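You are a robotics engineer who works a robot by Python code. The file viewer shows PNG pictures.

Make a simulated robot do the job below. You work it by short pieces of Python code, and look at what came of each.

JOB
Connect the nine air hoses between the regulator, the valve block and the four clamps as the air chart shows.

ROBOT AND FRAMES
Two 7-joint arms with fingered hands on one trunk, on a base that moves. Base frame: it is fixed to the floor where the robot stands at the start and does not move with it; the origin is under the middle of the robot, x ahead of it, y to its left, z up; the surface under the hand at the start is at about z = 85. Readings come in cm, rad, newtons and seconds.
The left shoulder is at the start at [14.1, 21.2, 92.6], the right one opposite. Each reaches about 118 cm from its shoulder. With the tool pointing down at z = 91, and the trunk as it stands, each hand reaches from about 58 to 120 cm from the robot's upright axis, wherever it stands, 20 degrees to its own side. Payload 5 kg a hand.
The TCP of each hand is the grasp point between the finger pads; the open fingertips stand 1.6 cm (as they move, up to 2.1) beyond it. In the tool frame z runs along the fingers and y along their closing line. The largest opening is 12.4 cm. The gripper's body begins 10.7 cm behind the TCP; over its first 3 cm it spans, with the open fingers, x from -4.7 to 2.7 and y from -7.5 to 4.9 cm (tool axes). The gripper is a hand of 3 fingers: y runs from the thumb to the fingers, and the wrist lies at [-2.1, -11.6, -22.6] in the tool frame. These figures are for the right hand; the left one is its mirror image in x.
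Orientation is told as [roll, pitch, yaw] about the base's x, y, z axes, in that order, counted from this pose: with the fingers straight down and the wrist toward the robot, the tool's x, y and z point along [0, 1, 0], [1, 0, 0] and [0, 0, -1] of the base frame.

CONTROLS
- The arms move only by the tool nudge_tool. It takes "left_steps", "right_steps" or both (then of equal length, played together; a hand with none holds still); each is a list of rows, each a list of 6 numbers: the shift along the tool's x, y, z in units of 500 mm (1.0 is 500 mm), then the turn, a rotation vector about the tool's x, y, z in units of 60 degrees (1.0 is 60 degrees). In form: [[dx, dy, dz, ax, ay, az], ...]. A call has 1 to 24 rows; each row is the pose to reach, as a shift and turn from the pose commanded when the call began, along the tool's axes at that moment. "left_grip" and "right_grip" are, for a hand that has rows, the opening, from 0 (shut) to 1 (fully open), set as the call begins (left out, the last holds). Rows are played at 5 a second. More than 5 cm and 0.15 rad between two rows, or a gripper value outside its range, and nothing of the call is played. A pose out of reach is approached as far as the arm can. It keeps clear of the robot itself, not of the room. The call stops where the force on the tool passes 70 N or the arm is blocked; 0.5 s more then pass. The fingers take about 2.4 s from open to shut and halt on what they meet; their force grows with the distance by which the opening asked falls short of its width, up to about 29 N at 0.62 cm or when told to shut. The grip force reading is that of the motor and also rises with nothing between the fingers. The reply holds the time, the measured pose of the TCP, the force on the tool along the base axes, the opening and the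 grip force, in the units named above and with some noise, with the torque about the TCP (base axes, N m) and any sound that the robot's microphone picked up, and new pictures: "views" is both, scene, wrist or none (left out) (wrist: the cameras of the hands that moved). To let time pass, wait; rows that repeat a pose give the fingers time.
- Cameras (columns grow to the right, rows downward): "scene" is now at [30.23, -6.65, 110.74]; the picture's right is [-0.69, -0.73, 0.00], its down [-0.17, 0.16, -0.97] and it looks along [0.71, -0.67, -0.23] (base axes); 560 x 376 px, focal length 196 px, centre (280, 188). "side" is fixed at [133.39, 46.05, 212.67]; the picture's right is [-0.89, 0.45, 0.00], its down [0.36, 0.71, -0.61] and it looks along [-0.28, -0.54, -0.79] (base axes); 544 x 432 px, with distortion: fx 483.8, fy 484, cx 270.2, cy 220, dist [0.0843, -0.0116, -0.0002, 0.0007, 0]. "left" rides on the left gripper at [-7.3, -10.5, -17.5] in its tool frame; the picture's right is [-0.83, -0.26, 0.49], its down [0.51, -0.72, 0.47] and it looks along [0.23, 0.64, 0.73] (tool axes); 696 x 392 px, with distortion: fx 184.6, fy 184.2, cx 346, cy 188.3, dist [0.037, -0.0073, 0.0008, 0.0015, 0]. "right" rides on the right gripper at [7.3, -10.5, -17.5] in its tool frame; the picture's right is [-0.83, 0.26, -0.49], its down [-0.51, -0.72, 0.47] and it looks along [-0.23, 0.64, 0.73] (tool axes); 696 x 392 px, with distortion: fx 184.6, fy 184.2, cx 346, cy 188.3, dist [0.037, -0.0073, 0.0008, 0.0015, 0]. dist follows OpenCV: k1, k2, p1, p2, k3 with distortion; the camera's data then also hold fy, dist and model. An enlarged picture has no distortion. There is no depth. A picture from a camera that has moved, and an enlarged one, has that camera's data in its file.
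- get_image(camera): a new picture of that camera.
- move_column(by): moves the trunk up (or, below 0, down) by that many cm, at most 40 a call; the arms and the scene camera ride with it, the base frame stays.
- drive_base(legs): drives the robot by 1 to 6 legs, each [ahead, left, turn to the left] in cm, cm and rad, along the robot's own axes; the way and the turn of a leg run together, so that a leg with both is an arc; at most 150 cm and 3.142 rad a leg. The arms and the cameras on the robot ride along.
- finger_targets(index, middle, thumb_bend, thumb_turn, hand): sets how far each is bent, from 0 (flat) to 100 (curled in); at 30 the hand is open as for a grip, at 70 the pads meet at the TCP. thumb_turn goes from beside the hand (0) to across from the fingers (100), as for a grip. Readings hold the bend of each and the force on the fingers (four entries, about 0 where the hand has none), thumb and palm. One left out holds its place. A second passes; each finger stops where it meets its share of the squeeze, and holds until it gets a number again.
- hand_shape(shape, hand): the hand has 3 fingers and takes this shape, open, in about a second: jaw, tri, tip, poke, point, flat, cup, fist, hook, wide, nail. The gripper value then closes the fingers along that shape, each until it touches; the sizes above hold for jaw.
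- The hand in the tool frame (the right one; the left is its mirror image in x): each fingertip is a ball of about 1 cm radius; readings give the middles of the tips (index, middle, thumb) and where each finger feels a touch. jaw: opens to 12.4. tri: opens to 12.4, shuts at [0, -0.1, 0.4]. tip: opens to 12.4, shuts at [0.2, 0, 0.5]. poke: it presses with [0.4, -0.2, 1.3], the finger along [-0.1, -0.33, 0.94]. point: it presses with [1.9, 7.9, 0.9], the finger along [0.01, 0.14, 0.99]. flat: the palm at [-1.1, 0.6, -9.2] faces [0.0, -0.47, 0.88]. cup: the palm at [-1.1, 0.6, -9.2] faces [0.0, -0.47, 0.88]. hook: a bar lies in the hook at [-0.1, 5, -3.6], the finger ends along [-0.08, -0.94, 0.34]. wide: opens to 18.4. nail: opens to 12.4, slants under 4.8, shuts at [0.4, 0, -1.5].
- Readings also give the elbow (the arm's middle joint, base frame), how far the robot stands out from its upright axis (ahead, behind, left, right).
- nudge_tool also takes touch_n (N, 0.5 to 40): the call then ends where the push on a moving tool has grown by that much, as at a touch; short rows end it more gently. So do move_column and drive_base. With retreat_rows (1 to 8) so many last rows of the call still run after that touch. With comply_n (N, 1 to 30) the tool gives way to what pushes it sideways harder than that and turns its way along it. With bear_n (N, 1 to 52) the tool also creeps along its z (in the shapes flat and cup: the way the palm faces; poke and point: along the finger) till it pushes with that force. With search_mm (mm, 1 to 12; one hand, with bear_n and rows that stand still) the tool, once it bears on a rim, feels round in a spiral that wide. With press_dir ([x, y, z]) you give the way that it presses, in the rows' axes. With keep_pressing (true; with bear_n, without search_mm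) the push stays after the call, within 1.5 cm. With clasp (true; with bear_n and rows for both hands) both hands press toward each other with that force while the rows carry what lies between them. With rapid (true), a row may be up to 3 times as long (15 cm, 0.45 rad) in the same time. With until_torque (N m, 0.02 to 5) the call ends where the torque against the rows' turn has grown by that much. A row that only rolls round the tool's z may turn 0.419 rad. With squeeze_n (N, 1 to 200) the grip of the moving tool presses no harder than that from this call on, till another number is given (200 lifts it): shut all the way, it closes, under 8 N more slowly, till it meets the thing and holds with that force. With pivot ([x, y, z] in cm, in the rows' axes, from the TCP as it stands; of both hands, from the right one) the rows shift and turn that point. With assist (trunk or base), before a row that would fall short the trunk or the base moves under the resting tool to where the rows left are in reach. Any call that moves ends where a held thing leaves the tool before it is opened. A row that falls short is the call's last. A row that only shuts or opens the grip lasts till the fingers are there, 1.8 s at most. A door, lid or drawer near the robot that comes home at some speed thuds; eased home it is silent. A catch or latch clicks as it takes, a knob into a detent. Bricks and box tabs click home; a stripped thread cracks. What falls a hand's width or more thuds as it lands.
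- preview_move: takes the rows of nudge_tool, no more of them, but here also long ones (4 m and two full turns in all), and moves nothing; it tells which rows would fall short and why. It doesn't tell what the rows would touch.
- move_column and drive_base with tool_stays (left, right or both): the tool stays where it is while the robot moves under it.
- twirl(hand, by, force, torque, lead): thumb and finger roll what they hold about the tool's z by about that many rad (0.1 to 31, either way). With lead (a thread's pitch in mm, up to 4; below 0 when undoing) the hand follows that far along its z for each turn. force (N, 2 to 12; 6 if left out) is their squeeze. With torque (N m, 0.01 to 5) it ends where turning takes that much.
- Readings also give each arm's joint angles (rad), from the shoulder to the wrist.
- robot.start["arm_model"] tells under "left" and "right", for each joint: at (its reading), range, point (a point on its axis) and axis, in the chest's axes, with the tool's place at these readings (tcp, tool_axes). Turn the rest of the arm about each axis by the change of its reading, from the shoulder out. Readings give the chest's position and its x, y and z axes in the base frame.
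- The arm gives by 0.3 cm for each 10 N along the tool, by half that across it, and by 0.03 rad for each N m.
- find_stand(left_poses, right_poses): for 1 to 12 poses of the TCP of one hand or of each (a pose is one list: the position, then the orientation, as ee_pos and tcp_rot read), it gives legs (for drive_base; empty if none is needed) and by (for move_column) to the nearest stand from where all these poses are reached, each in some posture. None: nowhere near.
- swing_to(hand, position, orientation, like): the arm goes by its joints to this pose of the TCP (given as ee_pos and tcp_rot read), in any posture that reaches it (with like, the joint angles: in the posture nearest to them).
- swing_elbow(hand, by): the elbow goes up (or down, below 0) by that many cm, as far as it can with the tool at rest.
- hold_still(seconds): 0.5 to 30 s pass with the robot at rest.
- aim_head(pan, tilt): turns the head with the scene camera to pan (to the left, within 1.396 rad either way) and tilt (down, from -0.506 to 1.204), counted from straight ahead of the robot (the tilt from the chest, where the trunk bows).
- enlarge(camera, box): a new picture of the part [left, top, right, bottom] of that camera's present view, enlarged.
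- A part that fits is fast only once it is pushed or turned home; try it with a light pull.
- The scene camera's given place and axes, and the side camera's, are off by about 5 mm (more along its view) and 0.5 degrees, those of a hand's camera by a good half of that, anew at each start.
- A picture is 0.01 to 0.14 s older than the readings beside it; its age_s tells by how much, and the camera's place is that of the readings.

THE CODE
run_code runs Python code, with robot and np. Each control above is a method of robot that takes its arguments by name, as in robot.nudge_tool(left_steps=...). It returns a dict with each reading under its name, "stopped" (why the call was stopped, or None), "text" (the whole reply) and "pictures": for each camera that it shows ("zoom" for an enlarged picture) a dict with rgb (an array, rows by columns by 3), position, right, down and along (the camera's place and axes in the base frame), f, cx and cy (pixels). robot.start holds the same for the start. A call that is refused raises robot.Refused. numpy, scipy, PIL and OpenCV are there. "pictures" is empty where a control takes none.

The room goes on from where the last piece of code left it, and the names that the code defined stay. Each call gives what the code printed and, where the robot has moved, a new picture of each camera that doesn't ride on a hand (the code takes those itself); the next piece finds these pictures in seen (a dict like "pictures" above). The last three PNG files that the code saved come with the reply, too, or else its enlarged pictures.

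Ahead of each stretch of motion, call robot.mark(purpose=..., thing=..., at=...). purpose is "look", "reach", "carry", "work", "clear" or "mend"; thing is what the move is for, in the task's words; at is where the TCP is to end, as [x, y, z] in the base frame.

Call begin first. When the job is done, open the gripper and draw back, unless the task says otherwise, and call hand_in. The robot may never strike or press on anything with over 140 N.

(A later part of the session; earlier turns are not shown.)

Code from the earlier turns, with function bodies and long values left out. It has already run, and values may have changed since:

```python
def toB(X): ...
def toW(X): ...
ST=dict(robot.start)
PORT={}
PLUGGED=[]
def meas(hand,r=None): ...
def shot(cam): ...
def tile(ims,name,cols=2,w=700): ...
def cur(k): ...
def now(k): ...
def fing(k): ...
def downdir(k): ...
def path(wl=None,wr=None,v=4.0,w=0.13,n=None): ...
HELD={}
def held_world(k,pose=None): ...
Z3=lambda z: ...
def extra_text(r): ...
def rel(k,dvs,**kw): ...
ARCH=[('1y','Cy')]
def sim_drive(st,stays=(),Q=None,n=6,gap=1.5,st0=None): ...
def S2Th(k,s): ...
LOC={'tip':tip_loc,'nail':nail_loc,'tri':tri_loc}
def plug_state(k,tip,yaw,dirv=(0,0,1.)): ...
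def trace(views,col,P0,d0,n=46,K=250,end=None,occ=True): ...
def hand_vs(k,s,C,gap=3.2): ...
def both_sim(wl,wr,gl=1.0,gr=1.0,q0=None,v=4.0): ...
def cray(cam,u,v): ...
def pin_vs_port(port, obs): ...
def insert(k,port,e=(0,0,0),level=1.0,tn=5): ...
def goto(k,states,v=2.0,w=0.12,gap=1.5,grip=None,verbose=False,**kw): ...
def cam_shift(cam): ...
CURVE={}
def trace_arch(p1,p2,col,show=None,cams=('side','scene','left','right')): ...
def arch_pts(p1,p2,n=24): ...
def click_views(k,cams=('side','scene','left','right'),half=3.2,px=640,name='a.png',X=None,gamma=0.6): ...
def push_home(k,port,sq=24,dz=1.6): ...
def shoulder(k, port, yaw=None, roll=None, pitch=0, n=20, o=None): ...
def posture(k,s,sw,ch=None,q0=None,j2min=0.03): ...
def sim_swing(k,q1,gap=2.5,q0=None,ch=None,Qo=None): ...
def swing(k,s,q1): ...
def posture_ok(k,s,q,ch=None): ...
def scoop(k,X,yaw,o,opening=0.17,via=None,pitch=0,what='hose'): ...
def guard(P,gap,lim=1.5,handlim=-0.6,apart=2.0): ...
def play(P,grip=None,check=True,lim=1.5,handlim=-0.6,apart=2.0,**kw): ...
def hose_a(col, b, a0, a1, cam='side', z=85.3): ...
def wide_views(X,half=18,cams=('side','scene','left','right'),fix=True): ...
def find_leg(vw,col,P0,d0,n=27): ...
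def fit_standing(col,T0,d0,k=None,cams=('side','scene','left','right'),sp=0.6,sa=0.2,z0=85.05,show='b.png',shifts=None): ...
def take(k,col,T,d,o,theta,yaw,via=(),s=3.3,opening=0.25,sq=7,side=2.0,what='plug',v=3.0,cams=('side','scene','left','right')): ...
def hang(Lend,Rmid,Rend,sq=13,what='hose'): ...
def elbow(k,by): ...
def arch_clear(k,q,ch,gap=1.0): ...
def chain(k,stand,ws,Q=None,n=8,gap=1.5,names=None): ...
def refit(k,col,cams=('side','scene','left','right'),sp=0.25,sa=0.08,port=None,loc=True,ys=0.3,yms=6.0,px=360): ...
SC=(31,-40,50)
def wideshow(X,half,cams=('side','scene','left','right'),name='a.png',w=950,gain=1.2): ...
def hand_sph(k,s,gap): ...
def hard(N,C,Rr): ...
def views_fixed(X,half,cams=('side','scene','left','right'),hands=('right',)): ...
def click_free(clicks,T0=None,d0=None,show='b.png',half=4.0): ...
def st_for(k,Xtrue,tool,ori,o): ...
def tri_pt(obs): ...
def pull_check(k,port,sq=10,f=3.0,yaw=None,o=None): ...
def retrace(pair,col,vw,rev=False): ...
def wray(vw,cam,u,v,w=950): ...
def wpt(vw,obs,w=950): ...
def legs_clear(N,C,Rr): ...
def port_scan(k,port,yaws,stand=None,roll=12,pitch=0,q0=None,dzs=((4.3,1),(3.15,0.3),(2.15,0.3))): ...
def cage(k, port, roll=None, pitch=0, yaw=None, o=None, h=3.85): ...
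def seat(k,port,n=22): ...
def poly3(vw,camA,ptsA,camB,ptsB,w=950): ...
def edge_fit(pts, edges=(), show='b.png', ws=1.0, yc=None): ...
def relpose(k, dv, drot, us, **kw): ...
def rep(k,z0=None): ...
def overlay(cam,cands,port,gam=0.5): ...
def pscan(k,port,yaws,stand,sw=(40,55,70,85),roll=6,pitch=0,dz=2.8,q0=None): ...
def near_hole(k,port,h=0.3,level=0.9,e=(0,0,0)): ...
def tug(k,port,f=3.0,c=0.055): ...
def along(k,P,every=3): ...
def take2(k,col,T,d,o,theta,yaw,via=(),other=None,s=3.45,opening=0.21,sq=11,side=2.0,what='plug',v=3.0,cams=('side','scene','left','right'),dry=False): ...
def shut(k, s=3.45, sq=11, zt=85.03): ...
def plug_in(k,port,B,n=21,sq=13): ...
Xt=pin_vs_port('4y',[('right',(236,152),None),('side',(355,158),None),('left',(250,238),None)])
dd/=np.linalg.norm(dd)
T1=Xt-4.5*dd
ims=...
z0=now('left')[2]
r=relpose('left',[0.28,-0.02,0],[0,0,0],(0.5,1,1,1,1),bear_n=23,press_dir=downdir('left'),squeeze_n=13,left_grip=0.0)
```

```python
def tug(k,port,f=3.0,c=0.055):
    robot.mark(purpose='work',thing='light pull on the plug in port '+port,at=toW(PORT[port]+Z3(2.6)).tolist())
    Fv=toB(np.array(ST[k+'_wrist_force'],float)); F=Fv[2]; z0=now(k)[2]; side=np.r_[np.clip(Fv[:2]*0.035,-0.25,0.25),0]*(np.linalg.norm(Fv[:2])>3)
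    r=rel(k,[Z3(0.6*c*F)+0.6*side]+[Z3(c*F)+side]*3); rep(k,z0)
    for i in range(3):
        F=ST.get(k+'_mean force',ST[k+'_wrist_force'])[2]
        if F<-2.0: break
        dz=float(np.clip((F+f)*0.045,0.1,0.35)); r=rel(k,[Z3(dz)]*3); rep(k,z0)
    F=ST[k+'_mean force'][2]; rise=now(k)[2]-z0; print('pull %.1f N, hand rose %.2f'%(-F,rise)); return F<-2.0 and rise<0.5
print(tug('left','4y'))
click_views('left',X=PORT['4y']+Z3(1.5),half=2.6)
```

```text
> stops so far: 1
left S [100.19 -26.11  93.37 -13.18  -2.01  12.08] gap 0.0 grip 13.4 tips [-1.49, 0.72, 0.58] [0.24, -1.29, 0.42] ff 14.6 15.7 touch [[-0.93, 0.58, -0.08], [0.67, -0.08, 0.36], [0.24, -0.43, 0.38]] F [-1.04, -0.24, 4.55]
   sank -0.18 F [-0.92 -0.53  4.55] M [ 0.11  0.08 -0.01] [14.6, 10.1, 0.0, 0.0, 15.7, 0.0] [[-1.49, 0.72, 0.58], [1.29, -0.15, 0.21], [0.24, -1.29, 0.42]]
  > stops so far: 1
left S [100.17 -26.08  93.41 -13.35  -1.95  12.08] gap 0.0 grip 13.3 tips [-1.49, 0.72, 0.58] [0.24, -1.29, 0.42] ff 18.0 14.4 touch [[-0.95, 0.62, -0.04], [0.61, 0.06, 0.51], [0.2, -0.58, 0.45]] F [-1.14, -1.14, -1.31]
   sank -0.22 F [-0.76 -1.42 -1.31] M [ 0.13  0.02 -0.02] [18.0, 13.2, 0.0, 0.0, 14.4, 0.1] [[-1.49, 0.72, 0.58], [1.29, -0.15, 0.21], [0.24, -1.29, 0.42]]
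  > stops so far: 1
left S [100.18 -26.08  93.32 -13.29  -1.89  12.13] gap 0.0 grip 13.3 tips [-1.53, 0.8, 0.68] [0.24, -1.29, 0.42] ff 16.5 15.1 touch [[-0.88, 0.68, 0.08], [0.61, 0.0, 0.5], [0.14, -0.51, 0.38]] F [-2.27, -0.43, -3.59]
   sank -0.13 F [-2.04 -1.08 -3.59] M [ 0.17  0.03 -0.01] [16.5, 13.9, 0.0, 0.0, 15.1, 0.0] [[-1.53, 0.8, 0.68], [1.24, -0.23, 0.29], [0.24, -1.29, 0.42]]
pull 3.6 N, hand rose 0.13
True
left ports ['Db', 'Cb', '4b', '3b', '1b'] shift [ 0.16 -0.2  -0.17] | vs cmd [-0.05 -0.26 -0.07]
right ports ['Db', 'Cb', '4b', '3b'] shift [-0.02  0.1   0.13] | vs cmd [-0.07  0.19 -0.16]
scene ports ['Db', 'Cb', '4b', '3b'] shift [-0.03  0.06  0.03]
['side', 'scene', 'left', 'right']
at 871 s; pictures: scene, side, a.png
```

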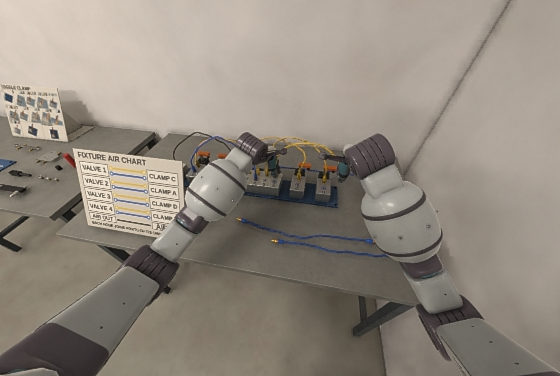

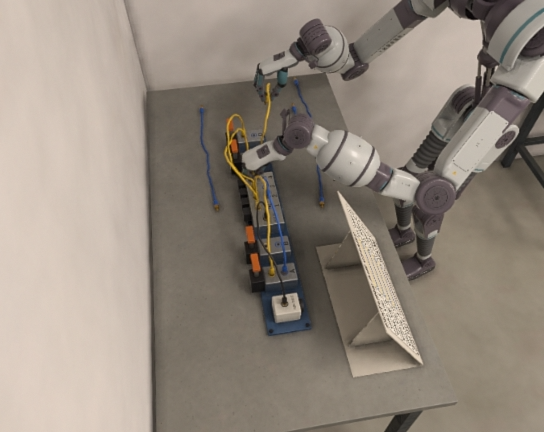

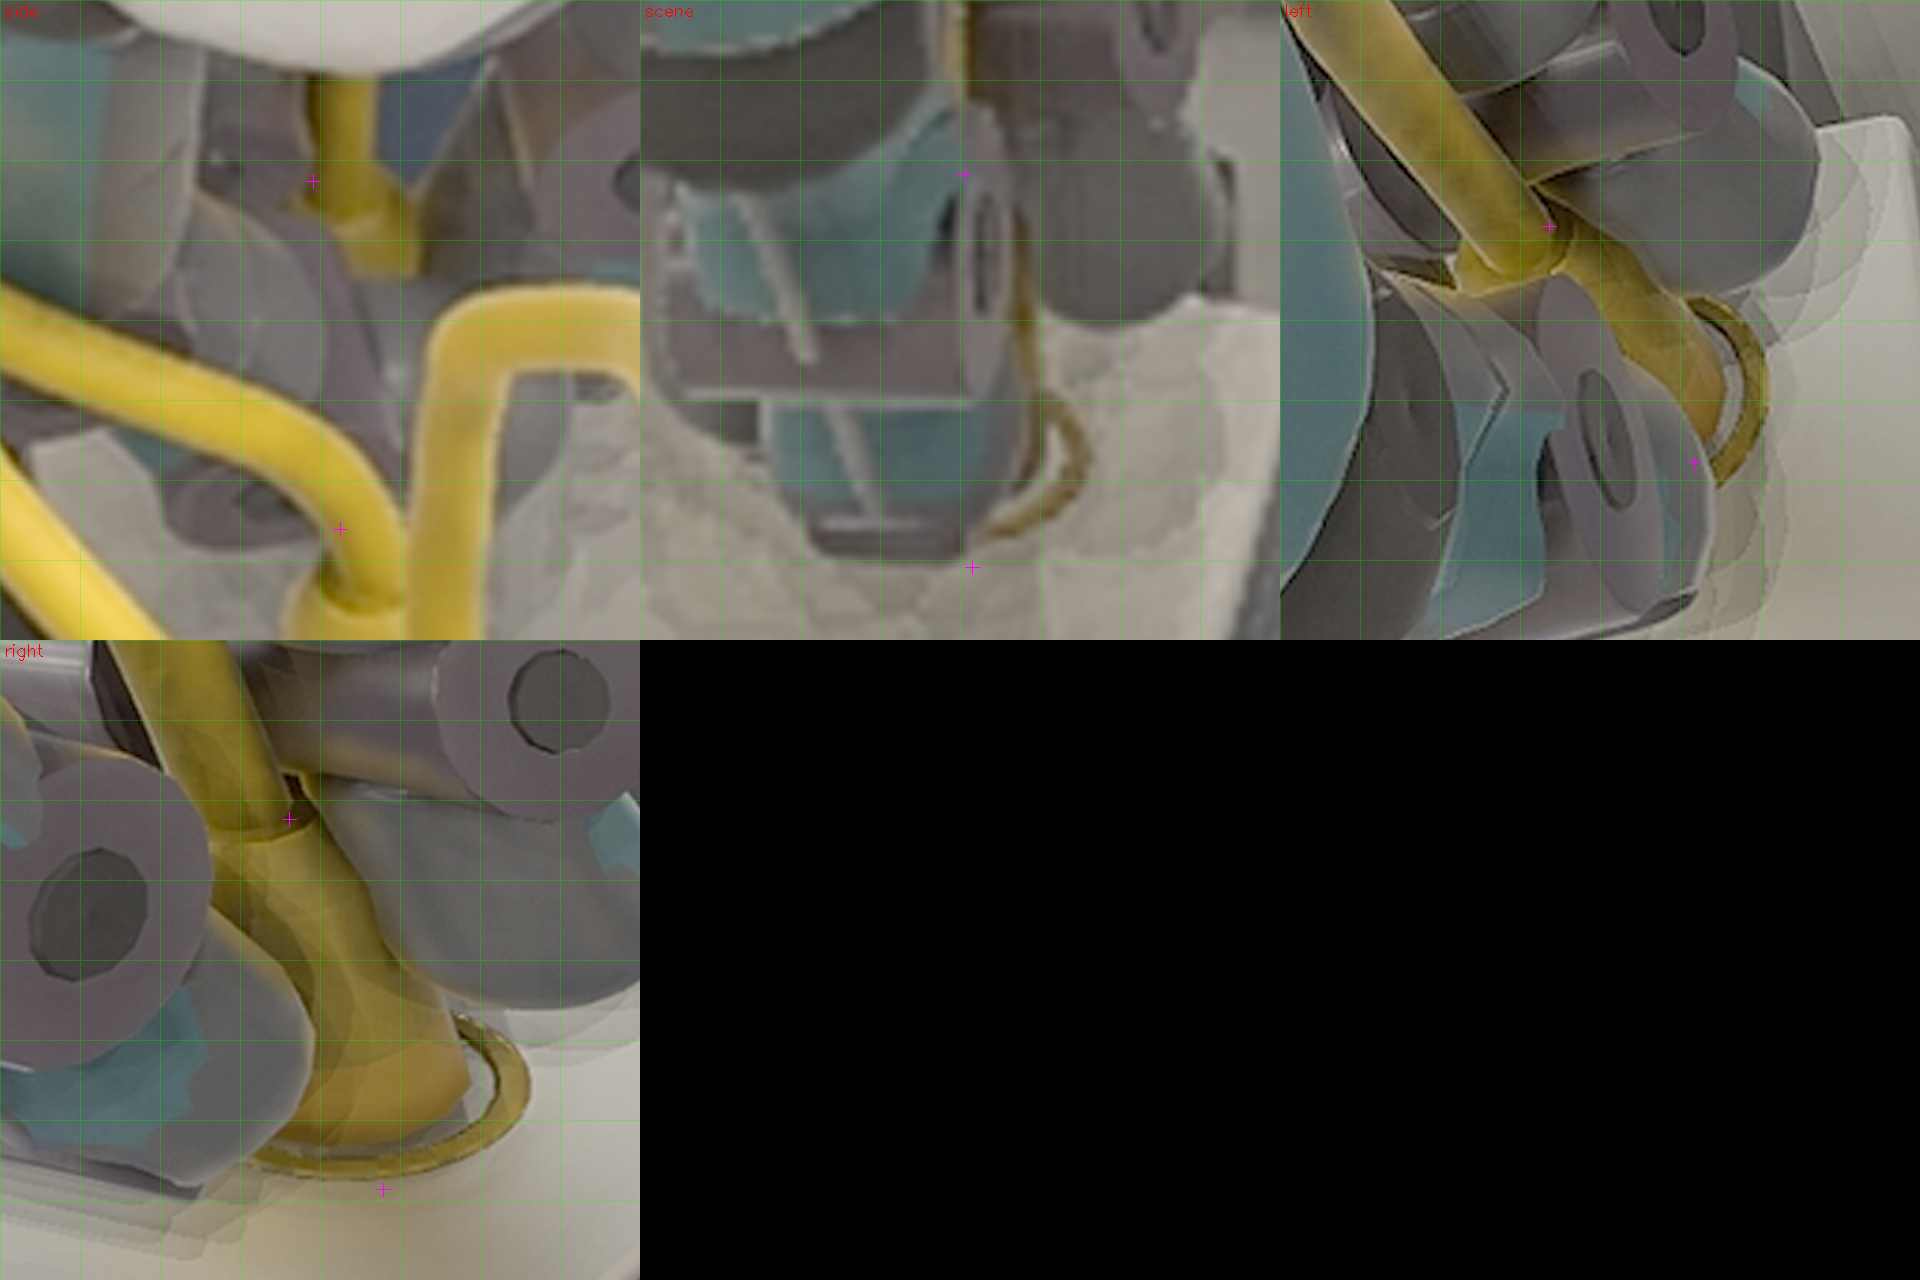

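```python
PLUGGED.append('4y'); print(PLUGGED, ARCH)
vw=wideshow((98,-33,105),22)
```

```text
['1y', 'Cy', 'IN', 'OUT', '2y', 'Ay', '2b', 'Ab', '3y', 'Dy', '4y'] [('1y', 'Cy'), ('IN', 'OUT'), ('2y', 'Ay'), ('2b', 'Ab'), ('3y', 'Dy')]
['side', 'scene', 'left', 'right']
at 871 s; pictures: a.png
```

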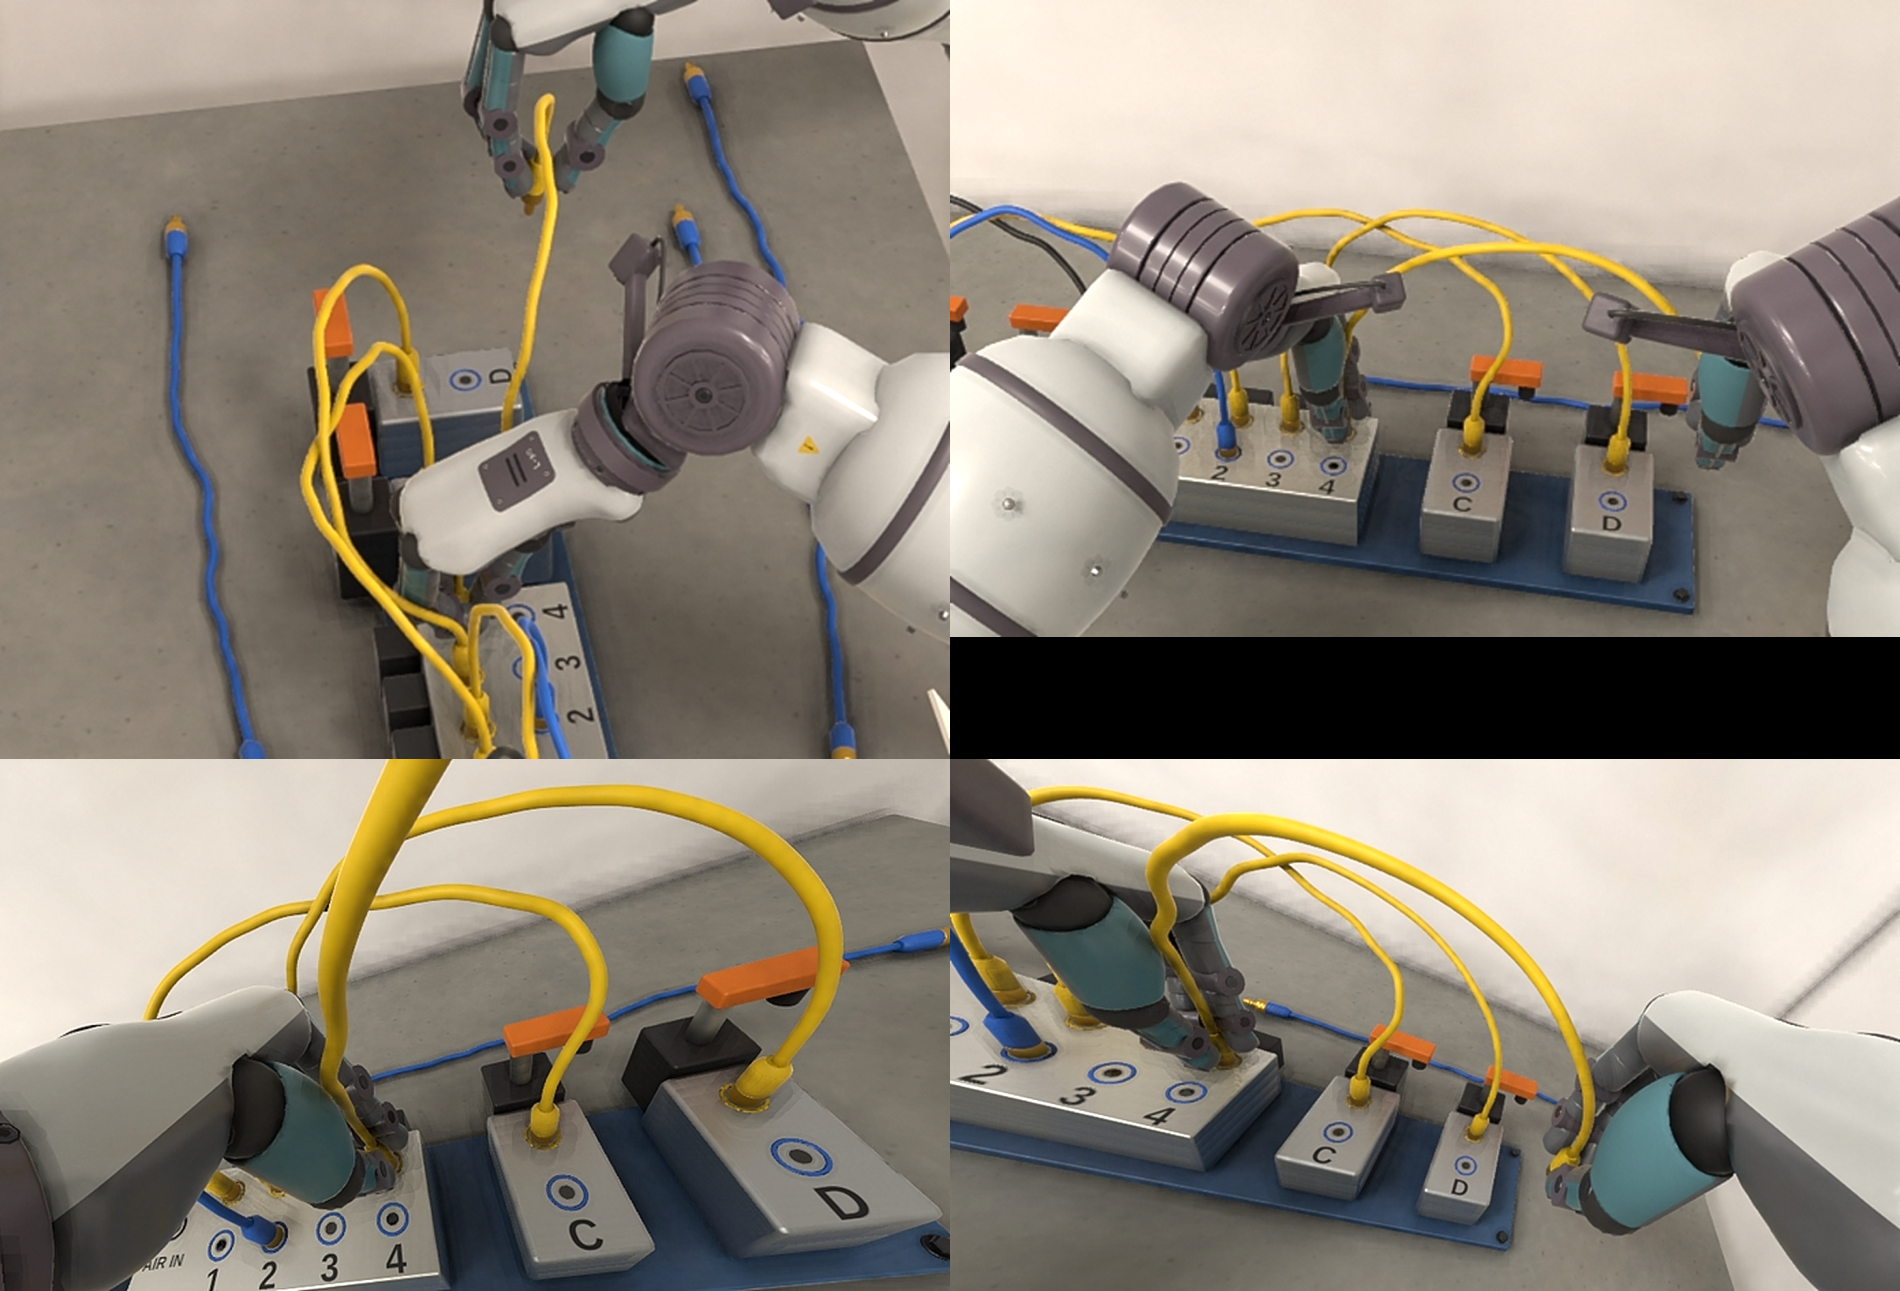

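```python
vw=wide_views((100,-33,104),22)
TR,dR=held_world('right',meas('right'))
Cn=trace(vw,'y',PORT['4y']+Z3(3.25),np.array([0,0,1.]),n=46,K=500,end=TR+4.5*dR)
print(np.round(Cn[::3],1))
for pr in [('1y','Cy'),('3y','Dy')]:
    C=retrace(pr,'y',vw,rev=True); print(np.round(C[::4],1))
```

```text
(views, col, P0, d0, n=46, K=250, end=None, occ=True)
[[100.4 -26.5  94.4]
 [100.  -26.1  97.3]
 [ 99.3 -26.5 100.2]
 [ 98.  -27.2 102.8]
 [ 96.8 -28.2 105.4]
 [ 95.9 -29.4 108. ]
 [ 95.1 -30.9 110.4]
 [ 94.  -32.9 112.3]
 [ 93.  -35.3 113.9]
 [ 92.6 -38.1 114.8]
 [ 92.5 -41.1 115. ]
 [ 92.  -44.  114.7]
 [ 91.6 -46.6 113.3]
 [ 91.2 -48.9 111.4]
 [ 90.8 -50.8 109.1]
 [ 90.6 -51.9 106.4]]
('1y', 'Cy') apex [108.7 -24.1 106.2] a range [100.4 108.7]
[[100.4 -14.   94.4]
 [101.5 -14.6  98.2]
 [103.6 -15.6 101.5]
 [105.7 -17.1 104.5]
 [107.4 -20.3 105.8]
 [108.7 -24.1 106.2]
 [107.7 -27.9 105.9]
 [105.9 -31.5 105.7]
 [104.1 -35.  105.4]
 [102.5 -38.1 103.5]
 [101.  -38.4 100. ]
 [100.5 -36.9  96.4]]
('3y', 'Dy') apex [106.9 -32.5 107.8] a range [100.3 107.5]
[[100.8 -22.4  94.9]
 [104.1 -22.1  97.1]
 [106.2 -23.2 100.3]
 [107.1 -24.9 103.8]
 [107.4 -27.9 106.3]
 [106.9 -31.5 107.7]
 [106.6 -35.5 107.5]
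 [105.2 -39.2 107.1]
 [103.5 -42.5 105.9]
 [102.7 -45.4 103.3]
 [101.1 -47.4 100.3]
 [100.3 -47.9  96.4]]
at 871 s; pictures: 4196_zoom.png, 4198_zoom.png, 4200_zoom.png
```

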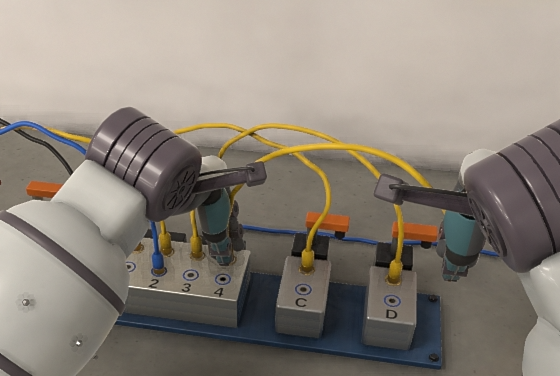

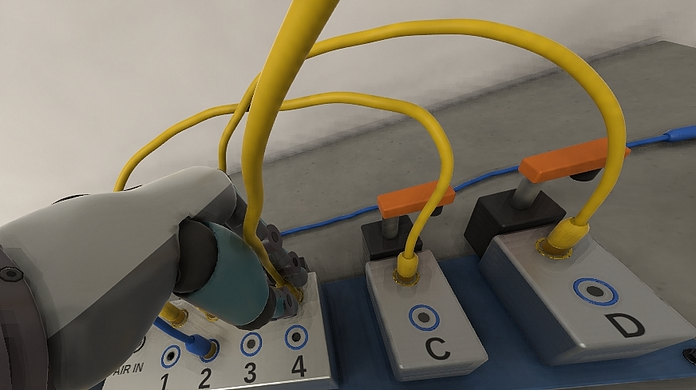

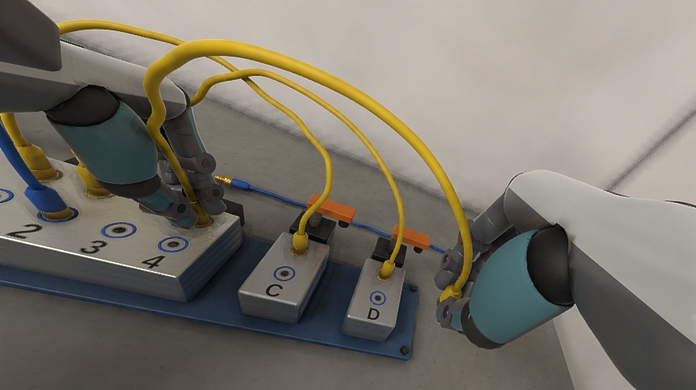

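```python
s0=cur('left'); print(s0, toB(shot('left')['position']))
wl=[[100.0,-25.6,96.5,-13,-2,12],[98.3,-24.0,100.5,-10,-4,12],[93.5,-23.0,103.5,-6,-8,14],[84,-23,104,-2,-18,20],[67.5,-24,100,0,-32,30]]
for s in [s0]+wl:
    print(np.round(s,1),'new',hand_vs('left',s,Cn,gap=1.9),[ (pr[0],hand_vs('left',s,CURVE[pr],gap=1.9)) for pr in ARCH if pr[0] in('2y','2b','3y')])
```

```text
[100.18 -26.08  93.32 -13.29  -1.89  12.13] [ 89.67 -31.38 112.15]
[100.2 -26.1  93.3 -13.3  -1.9  12.1] new (0.6, 'tip') [('2y', (2.5, 'mMCP')), ('2b', (3.0, 'palm2')), ('3y', (-0.5, 'mPIP'))]
[100.  -25.6  96.5 -13.   -2.   12. ] new (0.5, 'tip') [('2y', (3.4, 'mMCP')), ('2b', (4.6, 'palm1')), ('3y', (0.8, 'mtip'))]
[ 98.3 -24.  100.5 -10.   -4.   12. ] new (0.7, 'tip') [('2y', (3.2, 'mPIP')), ('2b', (4.1, 'mDIP')), ('3y', (3.9, 'PIP'))]
[ 93.5 -23.  103.5  -6.   -8.   14. ] new (3.1, 'tip') [('2y', (5.7, 'mPIP')), ('2b', (4.5, 'mtip')), ('3y', (9.3, 'mtip'))]
[ 84 -23 104  -2 -18  20] new (9.6, 'PIP') [('2y', (14.6, 'mPIP')), ('2b', (12.4, 'mtip')), ('3y', (16.6, 'tip'))]
[ 67.5 -24.  100.    0.  -32.   30. ] new (25.5, 'PIP') [('2y', (30.8, 'tip')), ('2b', (27.1, 'tip')), ('3y', (30.9, 'tip'))]
at 871 s; pictures: none, as the robot has not moved
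```

```python
sR=cur('right'); print(sR)
wl=[[100.0,-25.6,96.5,-13,-2,12],[98.3,-24.0,100.5,-10,-4,12],[93.5,-23.0,103.5,-6,-8,14],[85,-23,104,-2,-18,20],[75,-23.5,102.5,-1,-27,26],[67.5,-24,100,0,-32,30]]
wr=[sR,sR+np.array([0,0,0.8,0,0,0]),[91.5,-52,107.5,5,-10,-9],[94,-48.5,115.5,6,-11,2],[100,-39,121,7,-12,22],[107.5,-26.5,122,7,-13,46]]
P,Q=both_sim(wl,wr,gl=1.9,gr=1.0,v=4.0); print(len(P['left'])); along('right',P)
sim_drive(SC,stays=('right',),Q=Q)
```

```text
[ 91.  -52.5 104.    5.  -10.  -12. ]
 sim left N 15 | near -0.0 tip plug4y 0 | chart 6.1 fa19 0 | ikerr 0.00 lim 0.01 q [ 0.61  0.56 -1.07  2.5  -0.67 -1.9   1.15] elbow [31.66  3.92 94.77]
 sim right N 15 | near 4.6 el2 table 4 | chart 37.3 tip 14 | ikerr 0.00 lim 0.18 q [ 1.32  0.17 -0.38  1.41  0.79 -1.46 -0.04] elbow [ 71.32 -61.49 113.3 ]
 arms apart 8.5 cam cam 5
  arches left -0.2 mPIP 3y-Dy 0
  arches right 9.3 tip 3y-Dy 0
15
0 [ 91 -53 104   5 -10 -12] el [ 52 -78  95] sw 30 j6 0.24
3 [ 91 -52 105   5 -10 -12] el [ 53 -78  96] sw 30 j6 0.22
6 [ 93 -50 114   6 -11  -1] el [ 59 -76 100] sw 28 j6 0.18
9 [ 99 -41 121   7 -12  19] el [ 66 -71 106] sw 26 j6 0.30
12 [105 -30 122   7 -13  39] el [ 70 -64 111] sw 24 j6 0.49
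14 [108 -27 122   7 -13  46] el [ 71 -61 113] sw 24 j6 0.54
 drive left near 8.9 tip CHART | chart 8.9 tip | lim 0.01 e 0.0 q [ 0.61  0.56 -1.07  2.5  -0.67 -1.9   1.15] el [10  3 95] S [ 55.4   4.3 100.   -0.  -32.   69.4]
 drive right near 9.7 el2 blkD | chart 37.3 tip | lim 0.29 e 0.0 q [ 0.63  0.79  0.43  2.12  0.93 -1.72  0.24] el [ 86 -62 104] S [107.5 -26.5 122.    7.  -13.   46. ]
 apart 18.4
at 871 s; pictures: none, as the robot has not moved
```

```python
robot.mark(purpose='clear',thing='yellow plug in valve port 4',at=toW([67.5,-24,100]).tolist())
r=rel('left',[Z3(-0.15)]*3,left_grip=0.15); fing('left')
P=path(wl=wl,wr=wr,v=3.6)
r=play(P); fing('left'); fing('right'); print(extra_text(r))
vw=wideshow((98,-24,108),24)
```

```text
> stops so far: 1
left S [100.33 -26.28  93.22 -13.58  -2.23  12.13] gap 2.52 grip 0.1 tips [-1.13, 2.19, 0.5] [0.0, -1.99, 0.26] ff 0.0 0.0 touch None F [-2.53, 0.17, -1.12]
left S [ 67.58 -23.96 100.15   0.17 -31.51  29.78] gap 1.85 grip 0.0 tips [-1.21, 1.85, 0.55] [0.0, -1.99, 0.26] ff 0.1 0.0 touch None F [-0.4, -0.4, -0.3]
right S [107.31 -26.16 121.49   6.7  -12.89  46.17] gap 0.43 grip 7.1 tips [1.19, 1.21, 0.54] [0.06, -1.26, 0.27] ff 7.8 6.8 touch [[0.69, 0.76, 0.45], [-0.45, 0.48, 0.98], [0.22, -0.5, 0.38]] F [0.3, -0.7, -0.6]
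stops so far: 1
['side', 'scene', 'left', 'right']
at 876 s; pictures: scene, side, a.png
```

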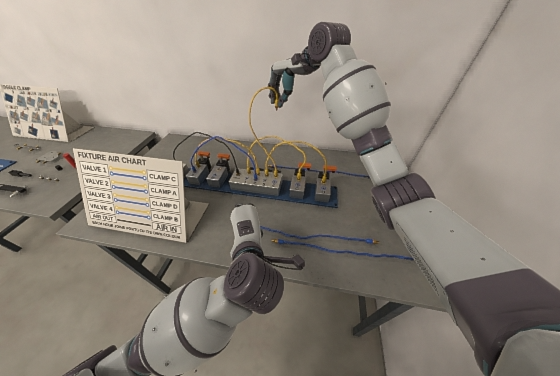

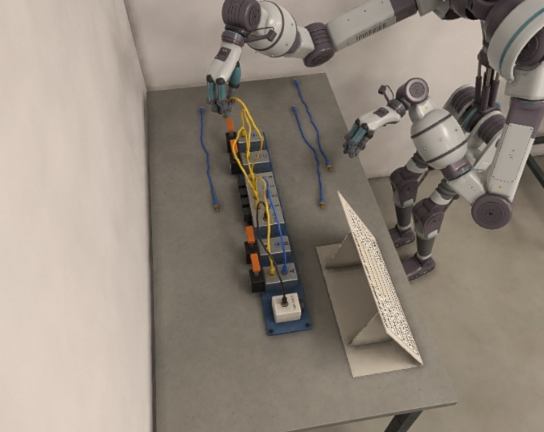

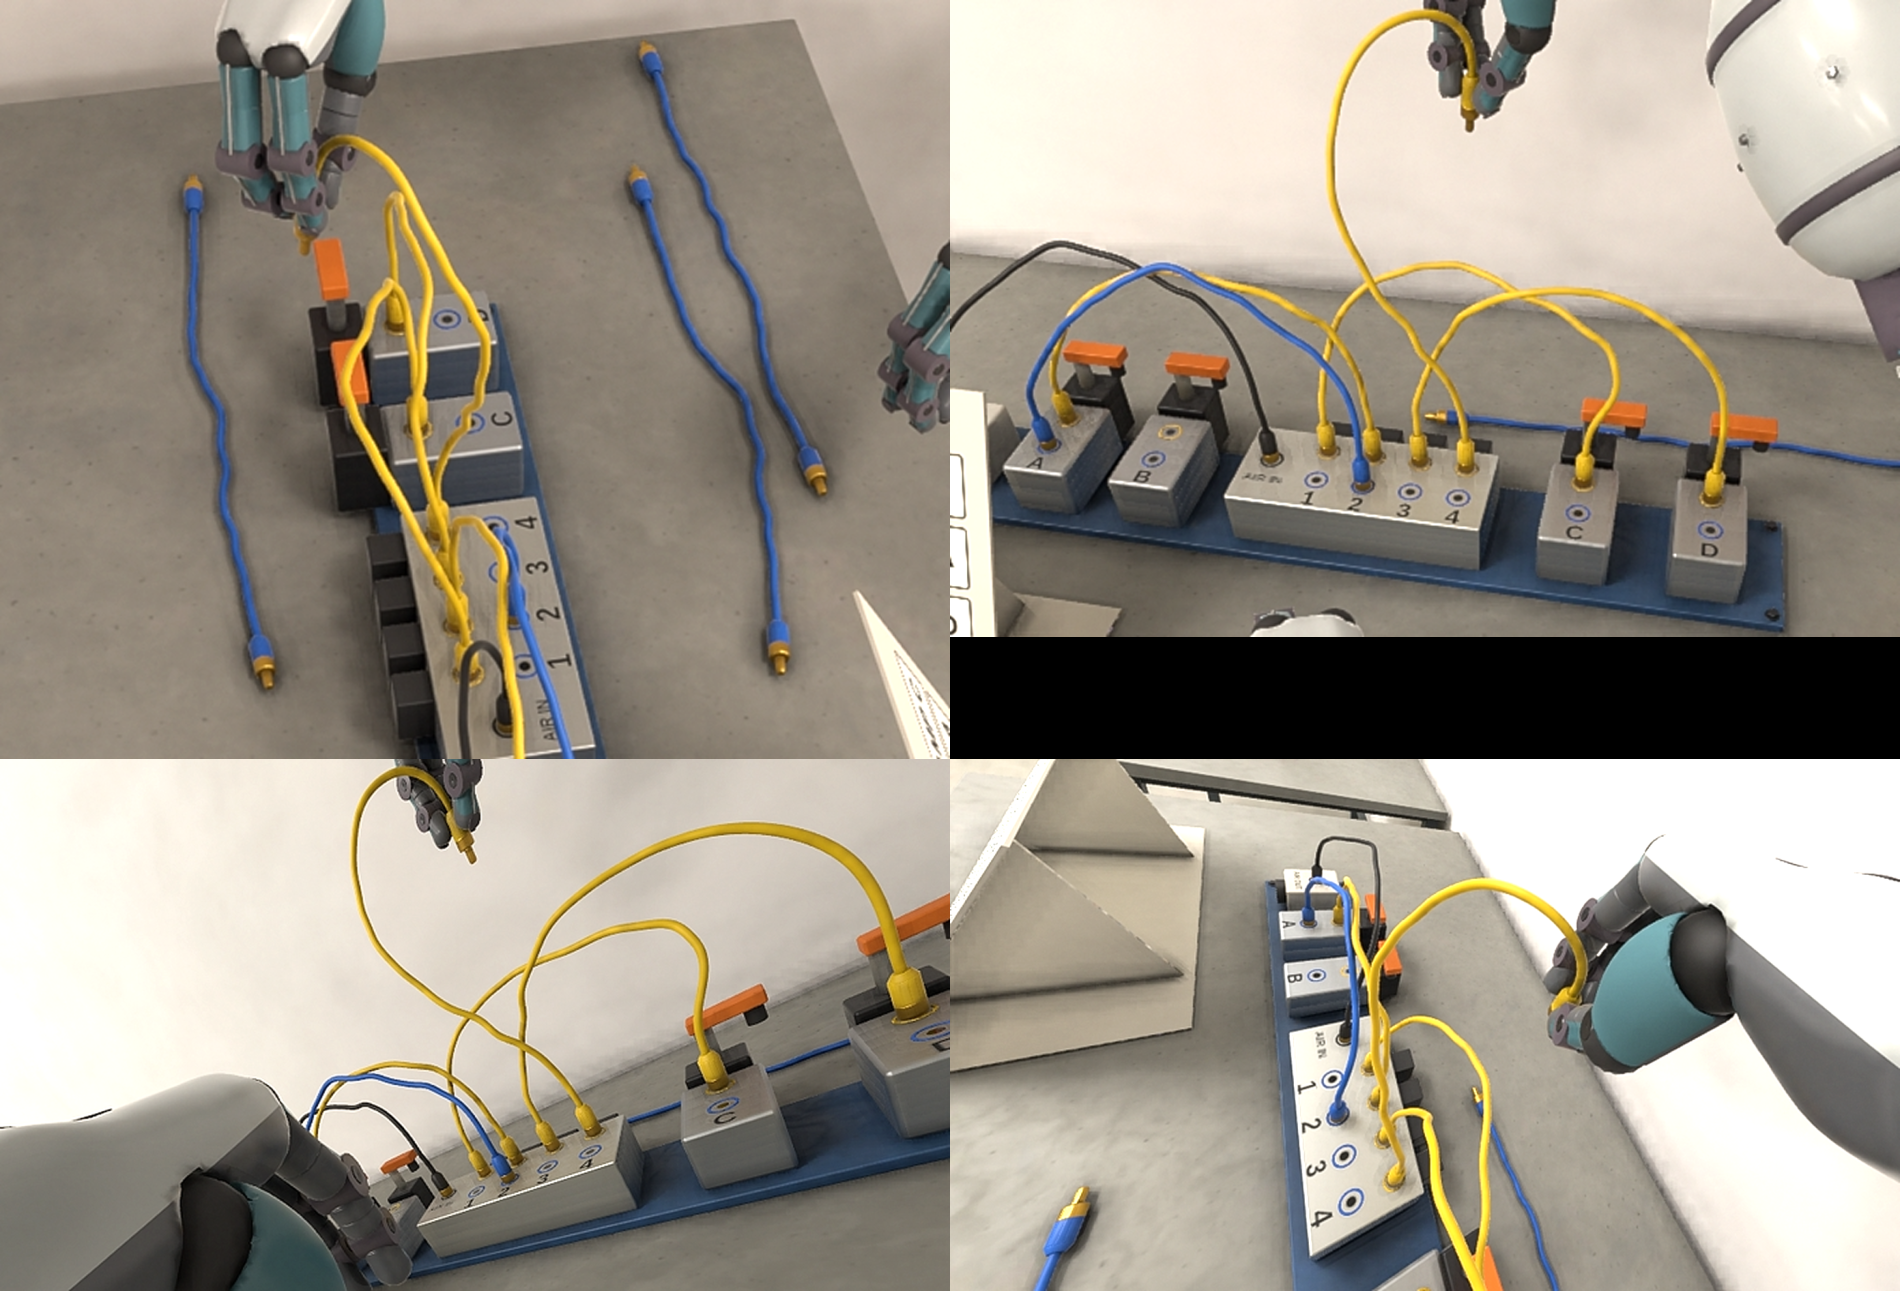

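```python
vw=wide_views((100,-30,102),20)
for pr in [('1y','Cy'),('3y','Dy')]:
    C=retrace(pr,'y',vw,rev=True)
vw=wide_views((100,2,102),22)
for pr,c in [(('2b','Ab'),'b'),(('2y','Ay'),'y'),(('IN','OUT'),'k')]:
    old=CURVE[pr].copy(); print(pr); print(np.round(old[::5],1).tolist())
print({p:np.round(PORT[p],1).tolist() for p in PORT})
```

```text
('1y', 'Cy') apex [106.2 -23.9 107.8] a range [100.1 106.2]
('3y', 'Dy') apex [100.2 -34.3 110.2] a range [ 99.9 101.9]
('2b', 'Ab')
[[96.7, -18.0, 94.4], [97.2, -18.0, 99.2], [98.1, -15.6, 103.5], [98.4, -11.6, 106.4], [98.4, -7.4, 109.0], [98.9, -2.6, 109.6], [98.0, 1.8, 107.4], [97.4, 5.7, 104.3], [97.0, 8.8, 100.4], [96.7, 10.7, 95.9]]
('2y', 'Ay')
[[100.5, -18.0, 94.4], [100.6, -17.8, 99.3], [100.6, -15.9, 103.9], [99.8, -12.3, 107.1], [99.1, -7.8, 109.2], [100.0, -3.0, 108.8], [100.2, 1.7, 107.2], [100.6, 5.7, 104.2], [101.0, 8.9, 100.5], [100.4, 10.7, 95.9]]
('IN', 'OUT')
[[98.7, -9.0, 95.0], [99.6, -7.9, 99.8], [101.4, -5.3, 103.5], [102.6, -1.1, 105.9], [103.4, 3.6, 107.4], [103.8, 8.5, 107.8], [101.9, 12.6, 106.0], [100.5, 16.4, 103.4], [99.5, 19.8, 99.9], [99.0, 21.5, 95.4]]
{'Dy': [100.3, -47.9, 91.1], 'Db': [96.5, -47.9, 91.1], 'Cy': [100.4, -36.8, 91.1], 'Cb': [96.6, -36.8, 91.1], 'By': [100.6, 1.4, 91.1], 'Bb': [96.8, 1.4, 91.1], 'Ay': [100.6, 11.5, 91.1], 'Ab': [96.8, 11.5, 91.1], '4y': [100.4, -26.5, 91.1], '4b': [96.6, -26.4, 91.1], '3y': [100.5, -22.2, 91.1], '3b': [96.6, -22.2, 91.1], '2y': [100.5, -18.0, 91.1], '2b': [96.7, -18.0, 91.1], '1y': [100.5, -13.8, 91.1], '1b': [96.7, -13.7, 91.1], 'IN': [98.6, -9.0, 91.1], 'OUT': [98.8, 21.5, 91.1]}
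at 876 s; pictures: 4225_zoom.png, 4227_zoom.png, 4229_zoom.png
```

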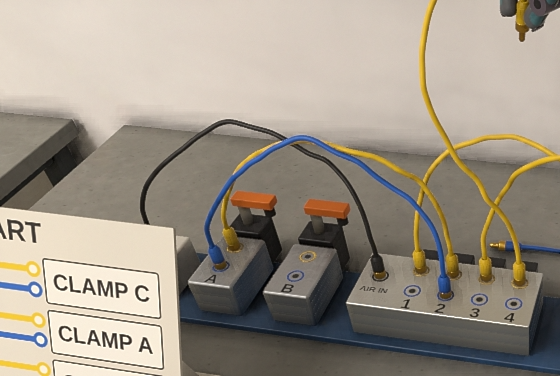

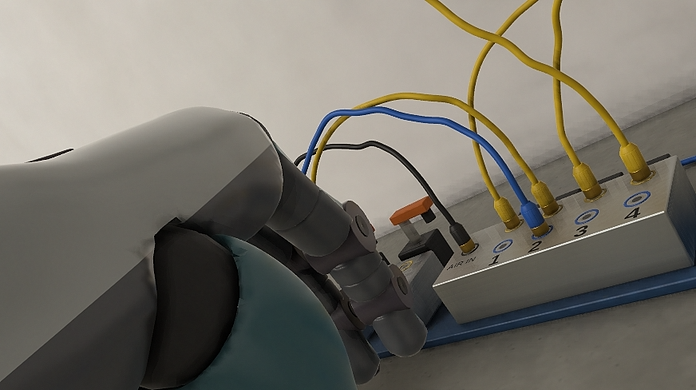

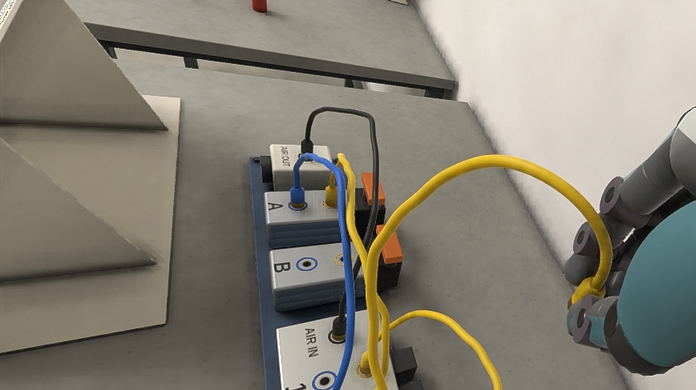

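```python
print(HELD['right'])
Qd=sim_drive(SC,stays=('right',))
for yaw in (30,50,70,85,100):
    s=plug_state('right',PORT['By']-Z3(1.3),yaw)
    print(yaw,np.round(s,1),[(pr[0],hand_vs('right',s,CURVE[pr],gap=0.5)) for pr in [('2b','Ab'),('2y','Ay'),('IN','OUT')]])
    p,Rm=S2Th('right',s); X=np.array([toB(p+Rm@np.array(c)) for nm,c,r in LOC['tri'](0.5)]); rr=np.array([r for nm,c,r in LOC['tri'](0.5)]); nm=[n for n,c,r in LOC['tri'](0.5)]
    print('   ',[(n,np.round(x,0).astype(int).tolist(),r) for n,x,r in zip(nm,X,rr) if n not in ('tip','mtip','ttip')])
pscan('right','By',(50,70,85,100),SC,roll=15,dz=2.2,q0=Qd['right'])
```

```text
(array([-0.89,  0.35,  3.75]), array([ 0.26, -0.02, -0.97]))
 drive left near 8.9 tip CHART | chart 8.9 tip | lim 0.01 e 0.0 q [ 0.47  0.47 -0.92  2.5  -0.73 -1.79  1.01] el [ 9 -3 91] S [ 55.4   4.3 100.2   0.3 -31.6  69. ]
 drive right near 13.6 el2 table | chart 36.8 tip | lim 0.39 e 0.0 q [ 0.55  0.91  0.4   2.12  1.   -1.6   0.33] el [ 86 -67 108] S [107.3 -26.1 121.6   6.8 -12.9  46.2]
 apart 20.2
30 [100.6   1.4  93.3  15.    1.4  30. ] [('2b', (-3.8, 'flange')), ('2y', (-3.3, 'flange')), ('IN', (-3.2, 'palm2'))]
    [('DIP', [102, 3, 95], np.float64(0.95)), ('tIP', [98, -1, 96], np.float64(1.15)), ('tdist', [99, 0, 94], np.float64(1.0)), ('imid', [103, 3, 96], np.float64(0.95)), ('PIP', [104, 3, 97], np.float64(1.15)), ('MCP', [104, 2, 103], np.float64(1.4)), ('prox', [104, 3, 100], np.float64(1.15)), ('tprox', [98, -1, 97], np.float64(1.1)), ('tMCP', [97, -2, 99], np.float64(1.5)), ('mPIP', [105, 1, 97], np.float64(1.15)), ('mDIP', [103, 1, 94], np.float64(0.95)), ('mmid', [104, 1, 96], np.float64(0.95)), ('mMCP', [106, -1, 102], np.float64(1.4)), ('mprox', [106, 0, 99], np.float64(1.15)), ('palm1', [104, -1, 104], np.float64(3.0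)), ('thenar', [98, -3, 103], np.float64(2.4)), ('palm2', [102, -3, 106], np.float64(3.6)), ('palm3', [99, -5, 107], np.float64(3.8)), ('flange', [98, -8, 110], np.float64(4.5)), ('cam', [90, -2, 114], np.float64(2.0)), ('stalk', [93, -4, 112], np.float64(1.0))]
50 [100.6   1.4  93.3  15.    1.4  50. ] [('2b', (-2.1, 'flange')), ('2y', (-2.9, 'flange')), ('IN', (-3.2, 'palm2'))]
    [('DIP', [101, 3, 95], np.float64(0.95)), ('tIP', [99, -1, 96], np.float64(1.15)), ('tdist', [99, -1, 94], np.float64(1.0)), ('imid', [102, 4, 96], np.float64(0.95)), ('PIP', [103, 4, 97], np.float64(1.15)), ('MCP', [104, 3, 103], np.float64(1.4)), ('prox', [103, 4, 100], np.float64(1.15)), ('tprox', [99, -2, 97], np.float64(1.1)), ('tMCP', [99, -3, 99], np.float64(1.5)), ('mPIP', [105, 3, 97], np.float64(1.15)), ('mDIP', [103, 2, 94], np.float64(0.95)), ('mmid', [104, 2, 96], np.float64(0.95)), ('mMCP', [106, 1, 102], np.float64(1.4)), ('mprox', [106, 2, 99], np.float64(1.15)), ('palm1', [105, 1, 104], np.float64(3.0)), ('thenar', [99, -3, 103], np.float64(2.4)), ('palm2', [103, -2, 106], np.float64(3.6)), ('palm3', [101, -5, 107], np.float64(3.8)), ('flange', [101, -8, 110], np.float64(4.5)), ('cam', [91, -6, 114], np.float64(2.0)), ('stalk', [96, -7, 112], np.float64(1.0))]
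70 [100.6   1.4  93.3  15.    1.4  70. ] [('2b', (1.0, 'flange')), ('2y', (0.2, 'flange')), ('IN', (-2.2, 'palm2'))]
    [('DIP', [101, 4, 95], np.float64(0.95)), ('tIP', [100, -2, 96], np.float64(1.15)), ('tdist', [100, -1, 94], np.float64(1.0)), ('imid', [101, 4, 96], np.float64(0.95)), ('PIP', [102, 5, 97], np.float64(1.15)), ('MCP', [103, 4, 103], np.float64(1.4)), ('prox', [102, 5, 100], np.float64(1.15)), ('tprox', [100, -2, 97], np.float64(1.1)), ('tMCP', [100, -3, 99], np.float64(1.5)), ('mPIP', [104, 4, 97], np.float64(1.15)), ('mDIP', [103, 3, 94], np.float64(0.95)), ('mmid', [104, 3, 96], np.float64(0.95)), ('mMCP', [106, 3, 102], np.float64(1.4)), ('mprox', [105, 4, 99], np.float64(1.15)), ('palm1', [105, 2, 104], np.float64(3.0)), ('thenar', [101, -4, 103], np.float64(2.4)), ('palm2', [104, -1, 106], np.float64(3.6)), ('palm3', [103, -4, 107], np.float64(3.8)), ('flange', [104, -7, 110], np.float64(4.5)), ('cam', [94, -8, 114], np.float64(2.0)), ('stalk', [99, -8, 112], np.float64(1.0))]
85 [100.6   1.4  93.3  15.    1.4  85. ] [('2b', (2.4, 'stalk')), ('2y', (0.7, 'MCP')), ('IN', (-1.7, 'palm2'))]
    [('DIP', [100, 3, 95], np.float64(0.95)), ('tIP', [101, -2, 96], np.float64(1.15)), ('tdist', [101, -1, 94], np.float64(1.0)), ('imid', [100, 4, 96], np.float64(0.95)), ('PIP', [101, 5, 97], np.float64(1.15)), ('MCP', [102, 5, 103], np.float64(1.4)), ('prox', [102, 5, 100], np.float64(1.15)), ('tprox', [101, -2, 97], np.float64(1.1)), ('tMCP', [102, -3, 99], np.float64(1.5)), ('mPIP', [104, 5, 97], np.float64(1.15)), ('mDIP', [102, 3, 94], np.float64(0.95)), ('mmid', [103, 4, 96], np.float64(0.95)), ('mMCP', [105, 5, 102], np.float64(1.4)), ('mprox', [105, 5, 99], np.float64(1.15)), ('palm1', [104, 3, 104], np.float64(3.0)), ('thenar', [102, -3, 103], np.float64(2.4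)), ('palm2', [105, 0, 106], np.float64(3.6)), ('palm3', [105, -3, 107], np.float64(3.8)), ('flange', [106, -6, 110], np.float64(4.5)), ('cam', [97, -10, 114], np.float64(2.0)), ('stalk', [101, -8, 112], np.float64(1.0))]
100 [100.6   1.4  93.3  15.    1.4 100. ] [('2b', (2.5, 'MCP')), ('2y', (-0.0, 'MCP')), ('IN', (-1.5, 'palm2'))]
    [('DIP', [99, 3, 95], np.float64(0.95)), ('tIP', [102, -1, 96], np.float64(1.15)), ('tdist', [101, -1, 94], np.float64(1.0)), ('imid', [100, 4, 96], np.float64(0.95)), ('PIP', [100, 5, 97], np.float64(1.15)), ('MCP', [101, 5, 103], np.float64(1.4)), ('prox', [101, 5, 100], np.float64(1.15)), ('tprox', [102, -2, 97], np.float64(1.1)), ('tMCP', [103, -3, 99], np.float64(1.5)), ('mPIP', [102, 6, 97], np.float64(1.15)), ('mDIP', [102, 4, 94], np.float64(0.95)), ('mmid', [102, 5, 96], np.float64(0.95)), ('mMCP', [105, 6, 102], np.float64(1.4)), ('mprox', [103, 6, 99], np.float64(1.15)), ('palm1', [104, 4, 104], np.float64(3.0)), ('thenar', [103, -3, 103], np.float64(2.4)), ('palm2', [105, 1, 106], np.float64(3.6)), ('palm3', [106, -2, 107], np.float64(3.8)), ('flange', [108, -4, 110], np.float64(4.5)), ('cam', [100, -10, 114], np.float64(2.0)), ('stalk', [103, -8, 112], np.float64(1.0))]
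yaw 50 sw 40 lim 0.72 near (-0.9, 'mmid', 'armB') chart (10.3, 'cam') lo (3.2, 'thenar', 'IN-OUT') hi (-3.3, 'palm2', 'IN-OUT') el [ 83 -51 100]
yaw 50 sw 57 lim 0.79 near (-0.9, 'mmid', 'armB') chart (10.3, 'cam') lo (3.2, 'thenar', 'IN-OUT') hi (-4.5, 'fa19', '3y-Dy') el [ 89 -55 107]
yaw 50 sw 71 lim 0.79 near (-0.9, 'mmid', 'armB') chart (10.3, 'cam') lo (3.2, 'thenar', 'IN-OUT') hi (-4.1, 'fa19', '3y-Dy') el [ 93 -57 114]
yaw 50 sw 87 lim 0.79 near (-0.9, 'mmid', 'armB') chart (10.3, 'cam') lo (3.2, 'thenar', 'IN-OUT') hi (-3.3, 'palm2', 'IN-OUT') el [ 96 -56 122]
yaw 70 sw 42 lim 0.73 near (0.3, 'mmid', 'armB') chart (14.4, 'cam') lo (3.0, 'tMCP', 'IN-OUT') hi (-5.3, 'fa19', '3y-Dy') el [ 85 -50 102]
yaw 70 sw 53 lim 0.85 near (0.3, 'mmid', 'armB') chart (14.4, 'cam') lo (3.0, 'tMCP', 'IN-OUT') hi (-6.9, 'fa19', '3y-Dy') el [ 89 -53 106]
yaw 70 sw 68 lim 0.92 near (0.3, 'mmid', 'armB') chart (14.4, 'cam') lo (3.0, 'tMCP', 'IN-OUT') hi (-5.0, 'fa19', '3y-Dy') el [ 92 -55 113]
yaw 70 sw 85 lim 0.92 near (0.3, 'mmid', 'armB') chart (14.4, 'cam') lo (3.0, 'tMCP', 'IN-OUT') hi (-2.3, 'palm2', 'IN-OUT') el [ 95 -55 121]
yaw 85 sw 43 lim 0.67 near (0.6, 'mtip', 'postB') chart (17.5, 'cam') lo (2.9, 'fa19', '3y-Dy') hi (-7.0, 'fa19', '3y-Dy') el [ 87 -49 104]
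yaw 85 sw 54 lim 0.79 near (0.6, 'mtip', 'postB') chart (17.5, 'cam') lo (3.4, 'PIP', '2y-Ay') hi (-6.2, 'fa19', '3y-Dy') el [ 90 -51 108]
yaw 85 sw 69 lim 0.97 near (0.6, 'mtip', 'postB') chart (17.5, 'cam') lo (3.4, 'PIP', '2y-Ay') hi (-3.4, 'fa19', '3y-Dy') el [ 93 -53 114]
yaw 85 sw 85 lim 1.04 near (0.6, 'mtip', 'postB') chart (17.5, 'cam') lo (3.4, 'PIP', '2y-Ay') hi (-1.7, 'palm2', 'IN-OUT') el [ 96 -53 122]
yaw 100 sw 37 lim 0.50 near (0.7, 'mPIP', 'armA') chart (20.4, 'cam') lo (1.9, 'fa19', '3y-Dy') hi (-5.3, 'fa19', '3y-Dy') el [ 86 -44 104]
yaw 100 sw 54 lim 0.69 near (0.7, 'mPIP', 'armA') chart (20.4, 'cam') lo (3.5, 'mPIP', '2y-Ay') hi (-5.7, 'fa26', '3y-Dy') el [ 90 -48 109]
yaw 100 sw 69 lim 0.85 near (0.7, 'mPIP', 'armA') chart (20.4, 'cam') lo (3.5, 'mPIP', '2y-Ay') hi (-1.8, 'fa14', '1y-Cy') el [ 93 -50 115]
yaw 100 sw 86 lim 0.94 near (0.7, 'mPIP', 'armA') chart (20.4, 'cam') lo (3.5, 'mPIP', '2y-Ay') hi (-1.5, 'palm2', 'IN-OUT') el [ 96 -50 122]
at 876 s; pictures: none, as the robot has not moved
```

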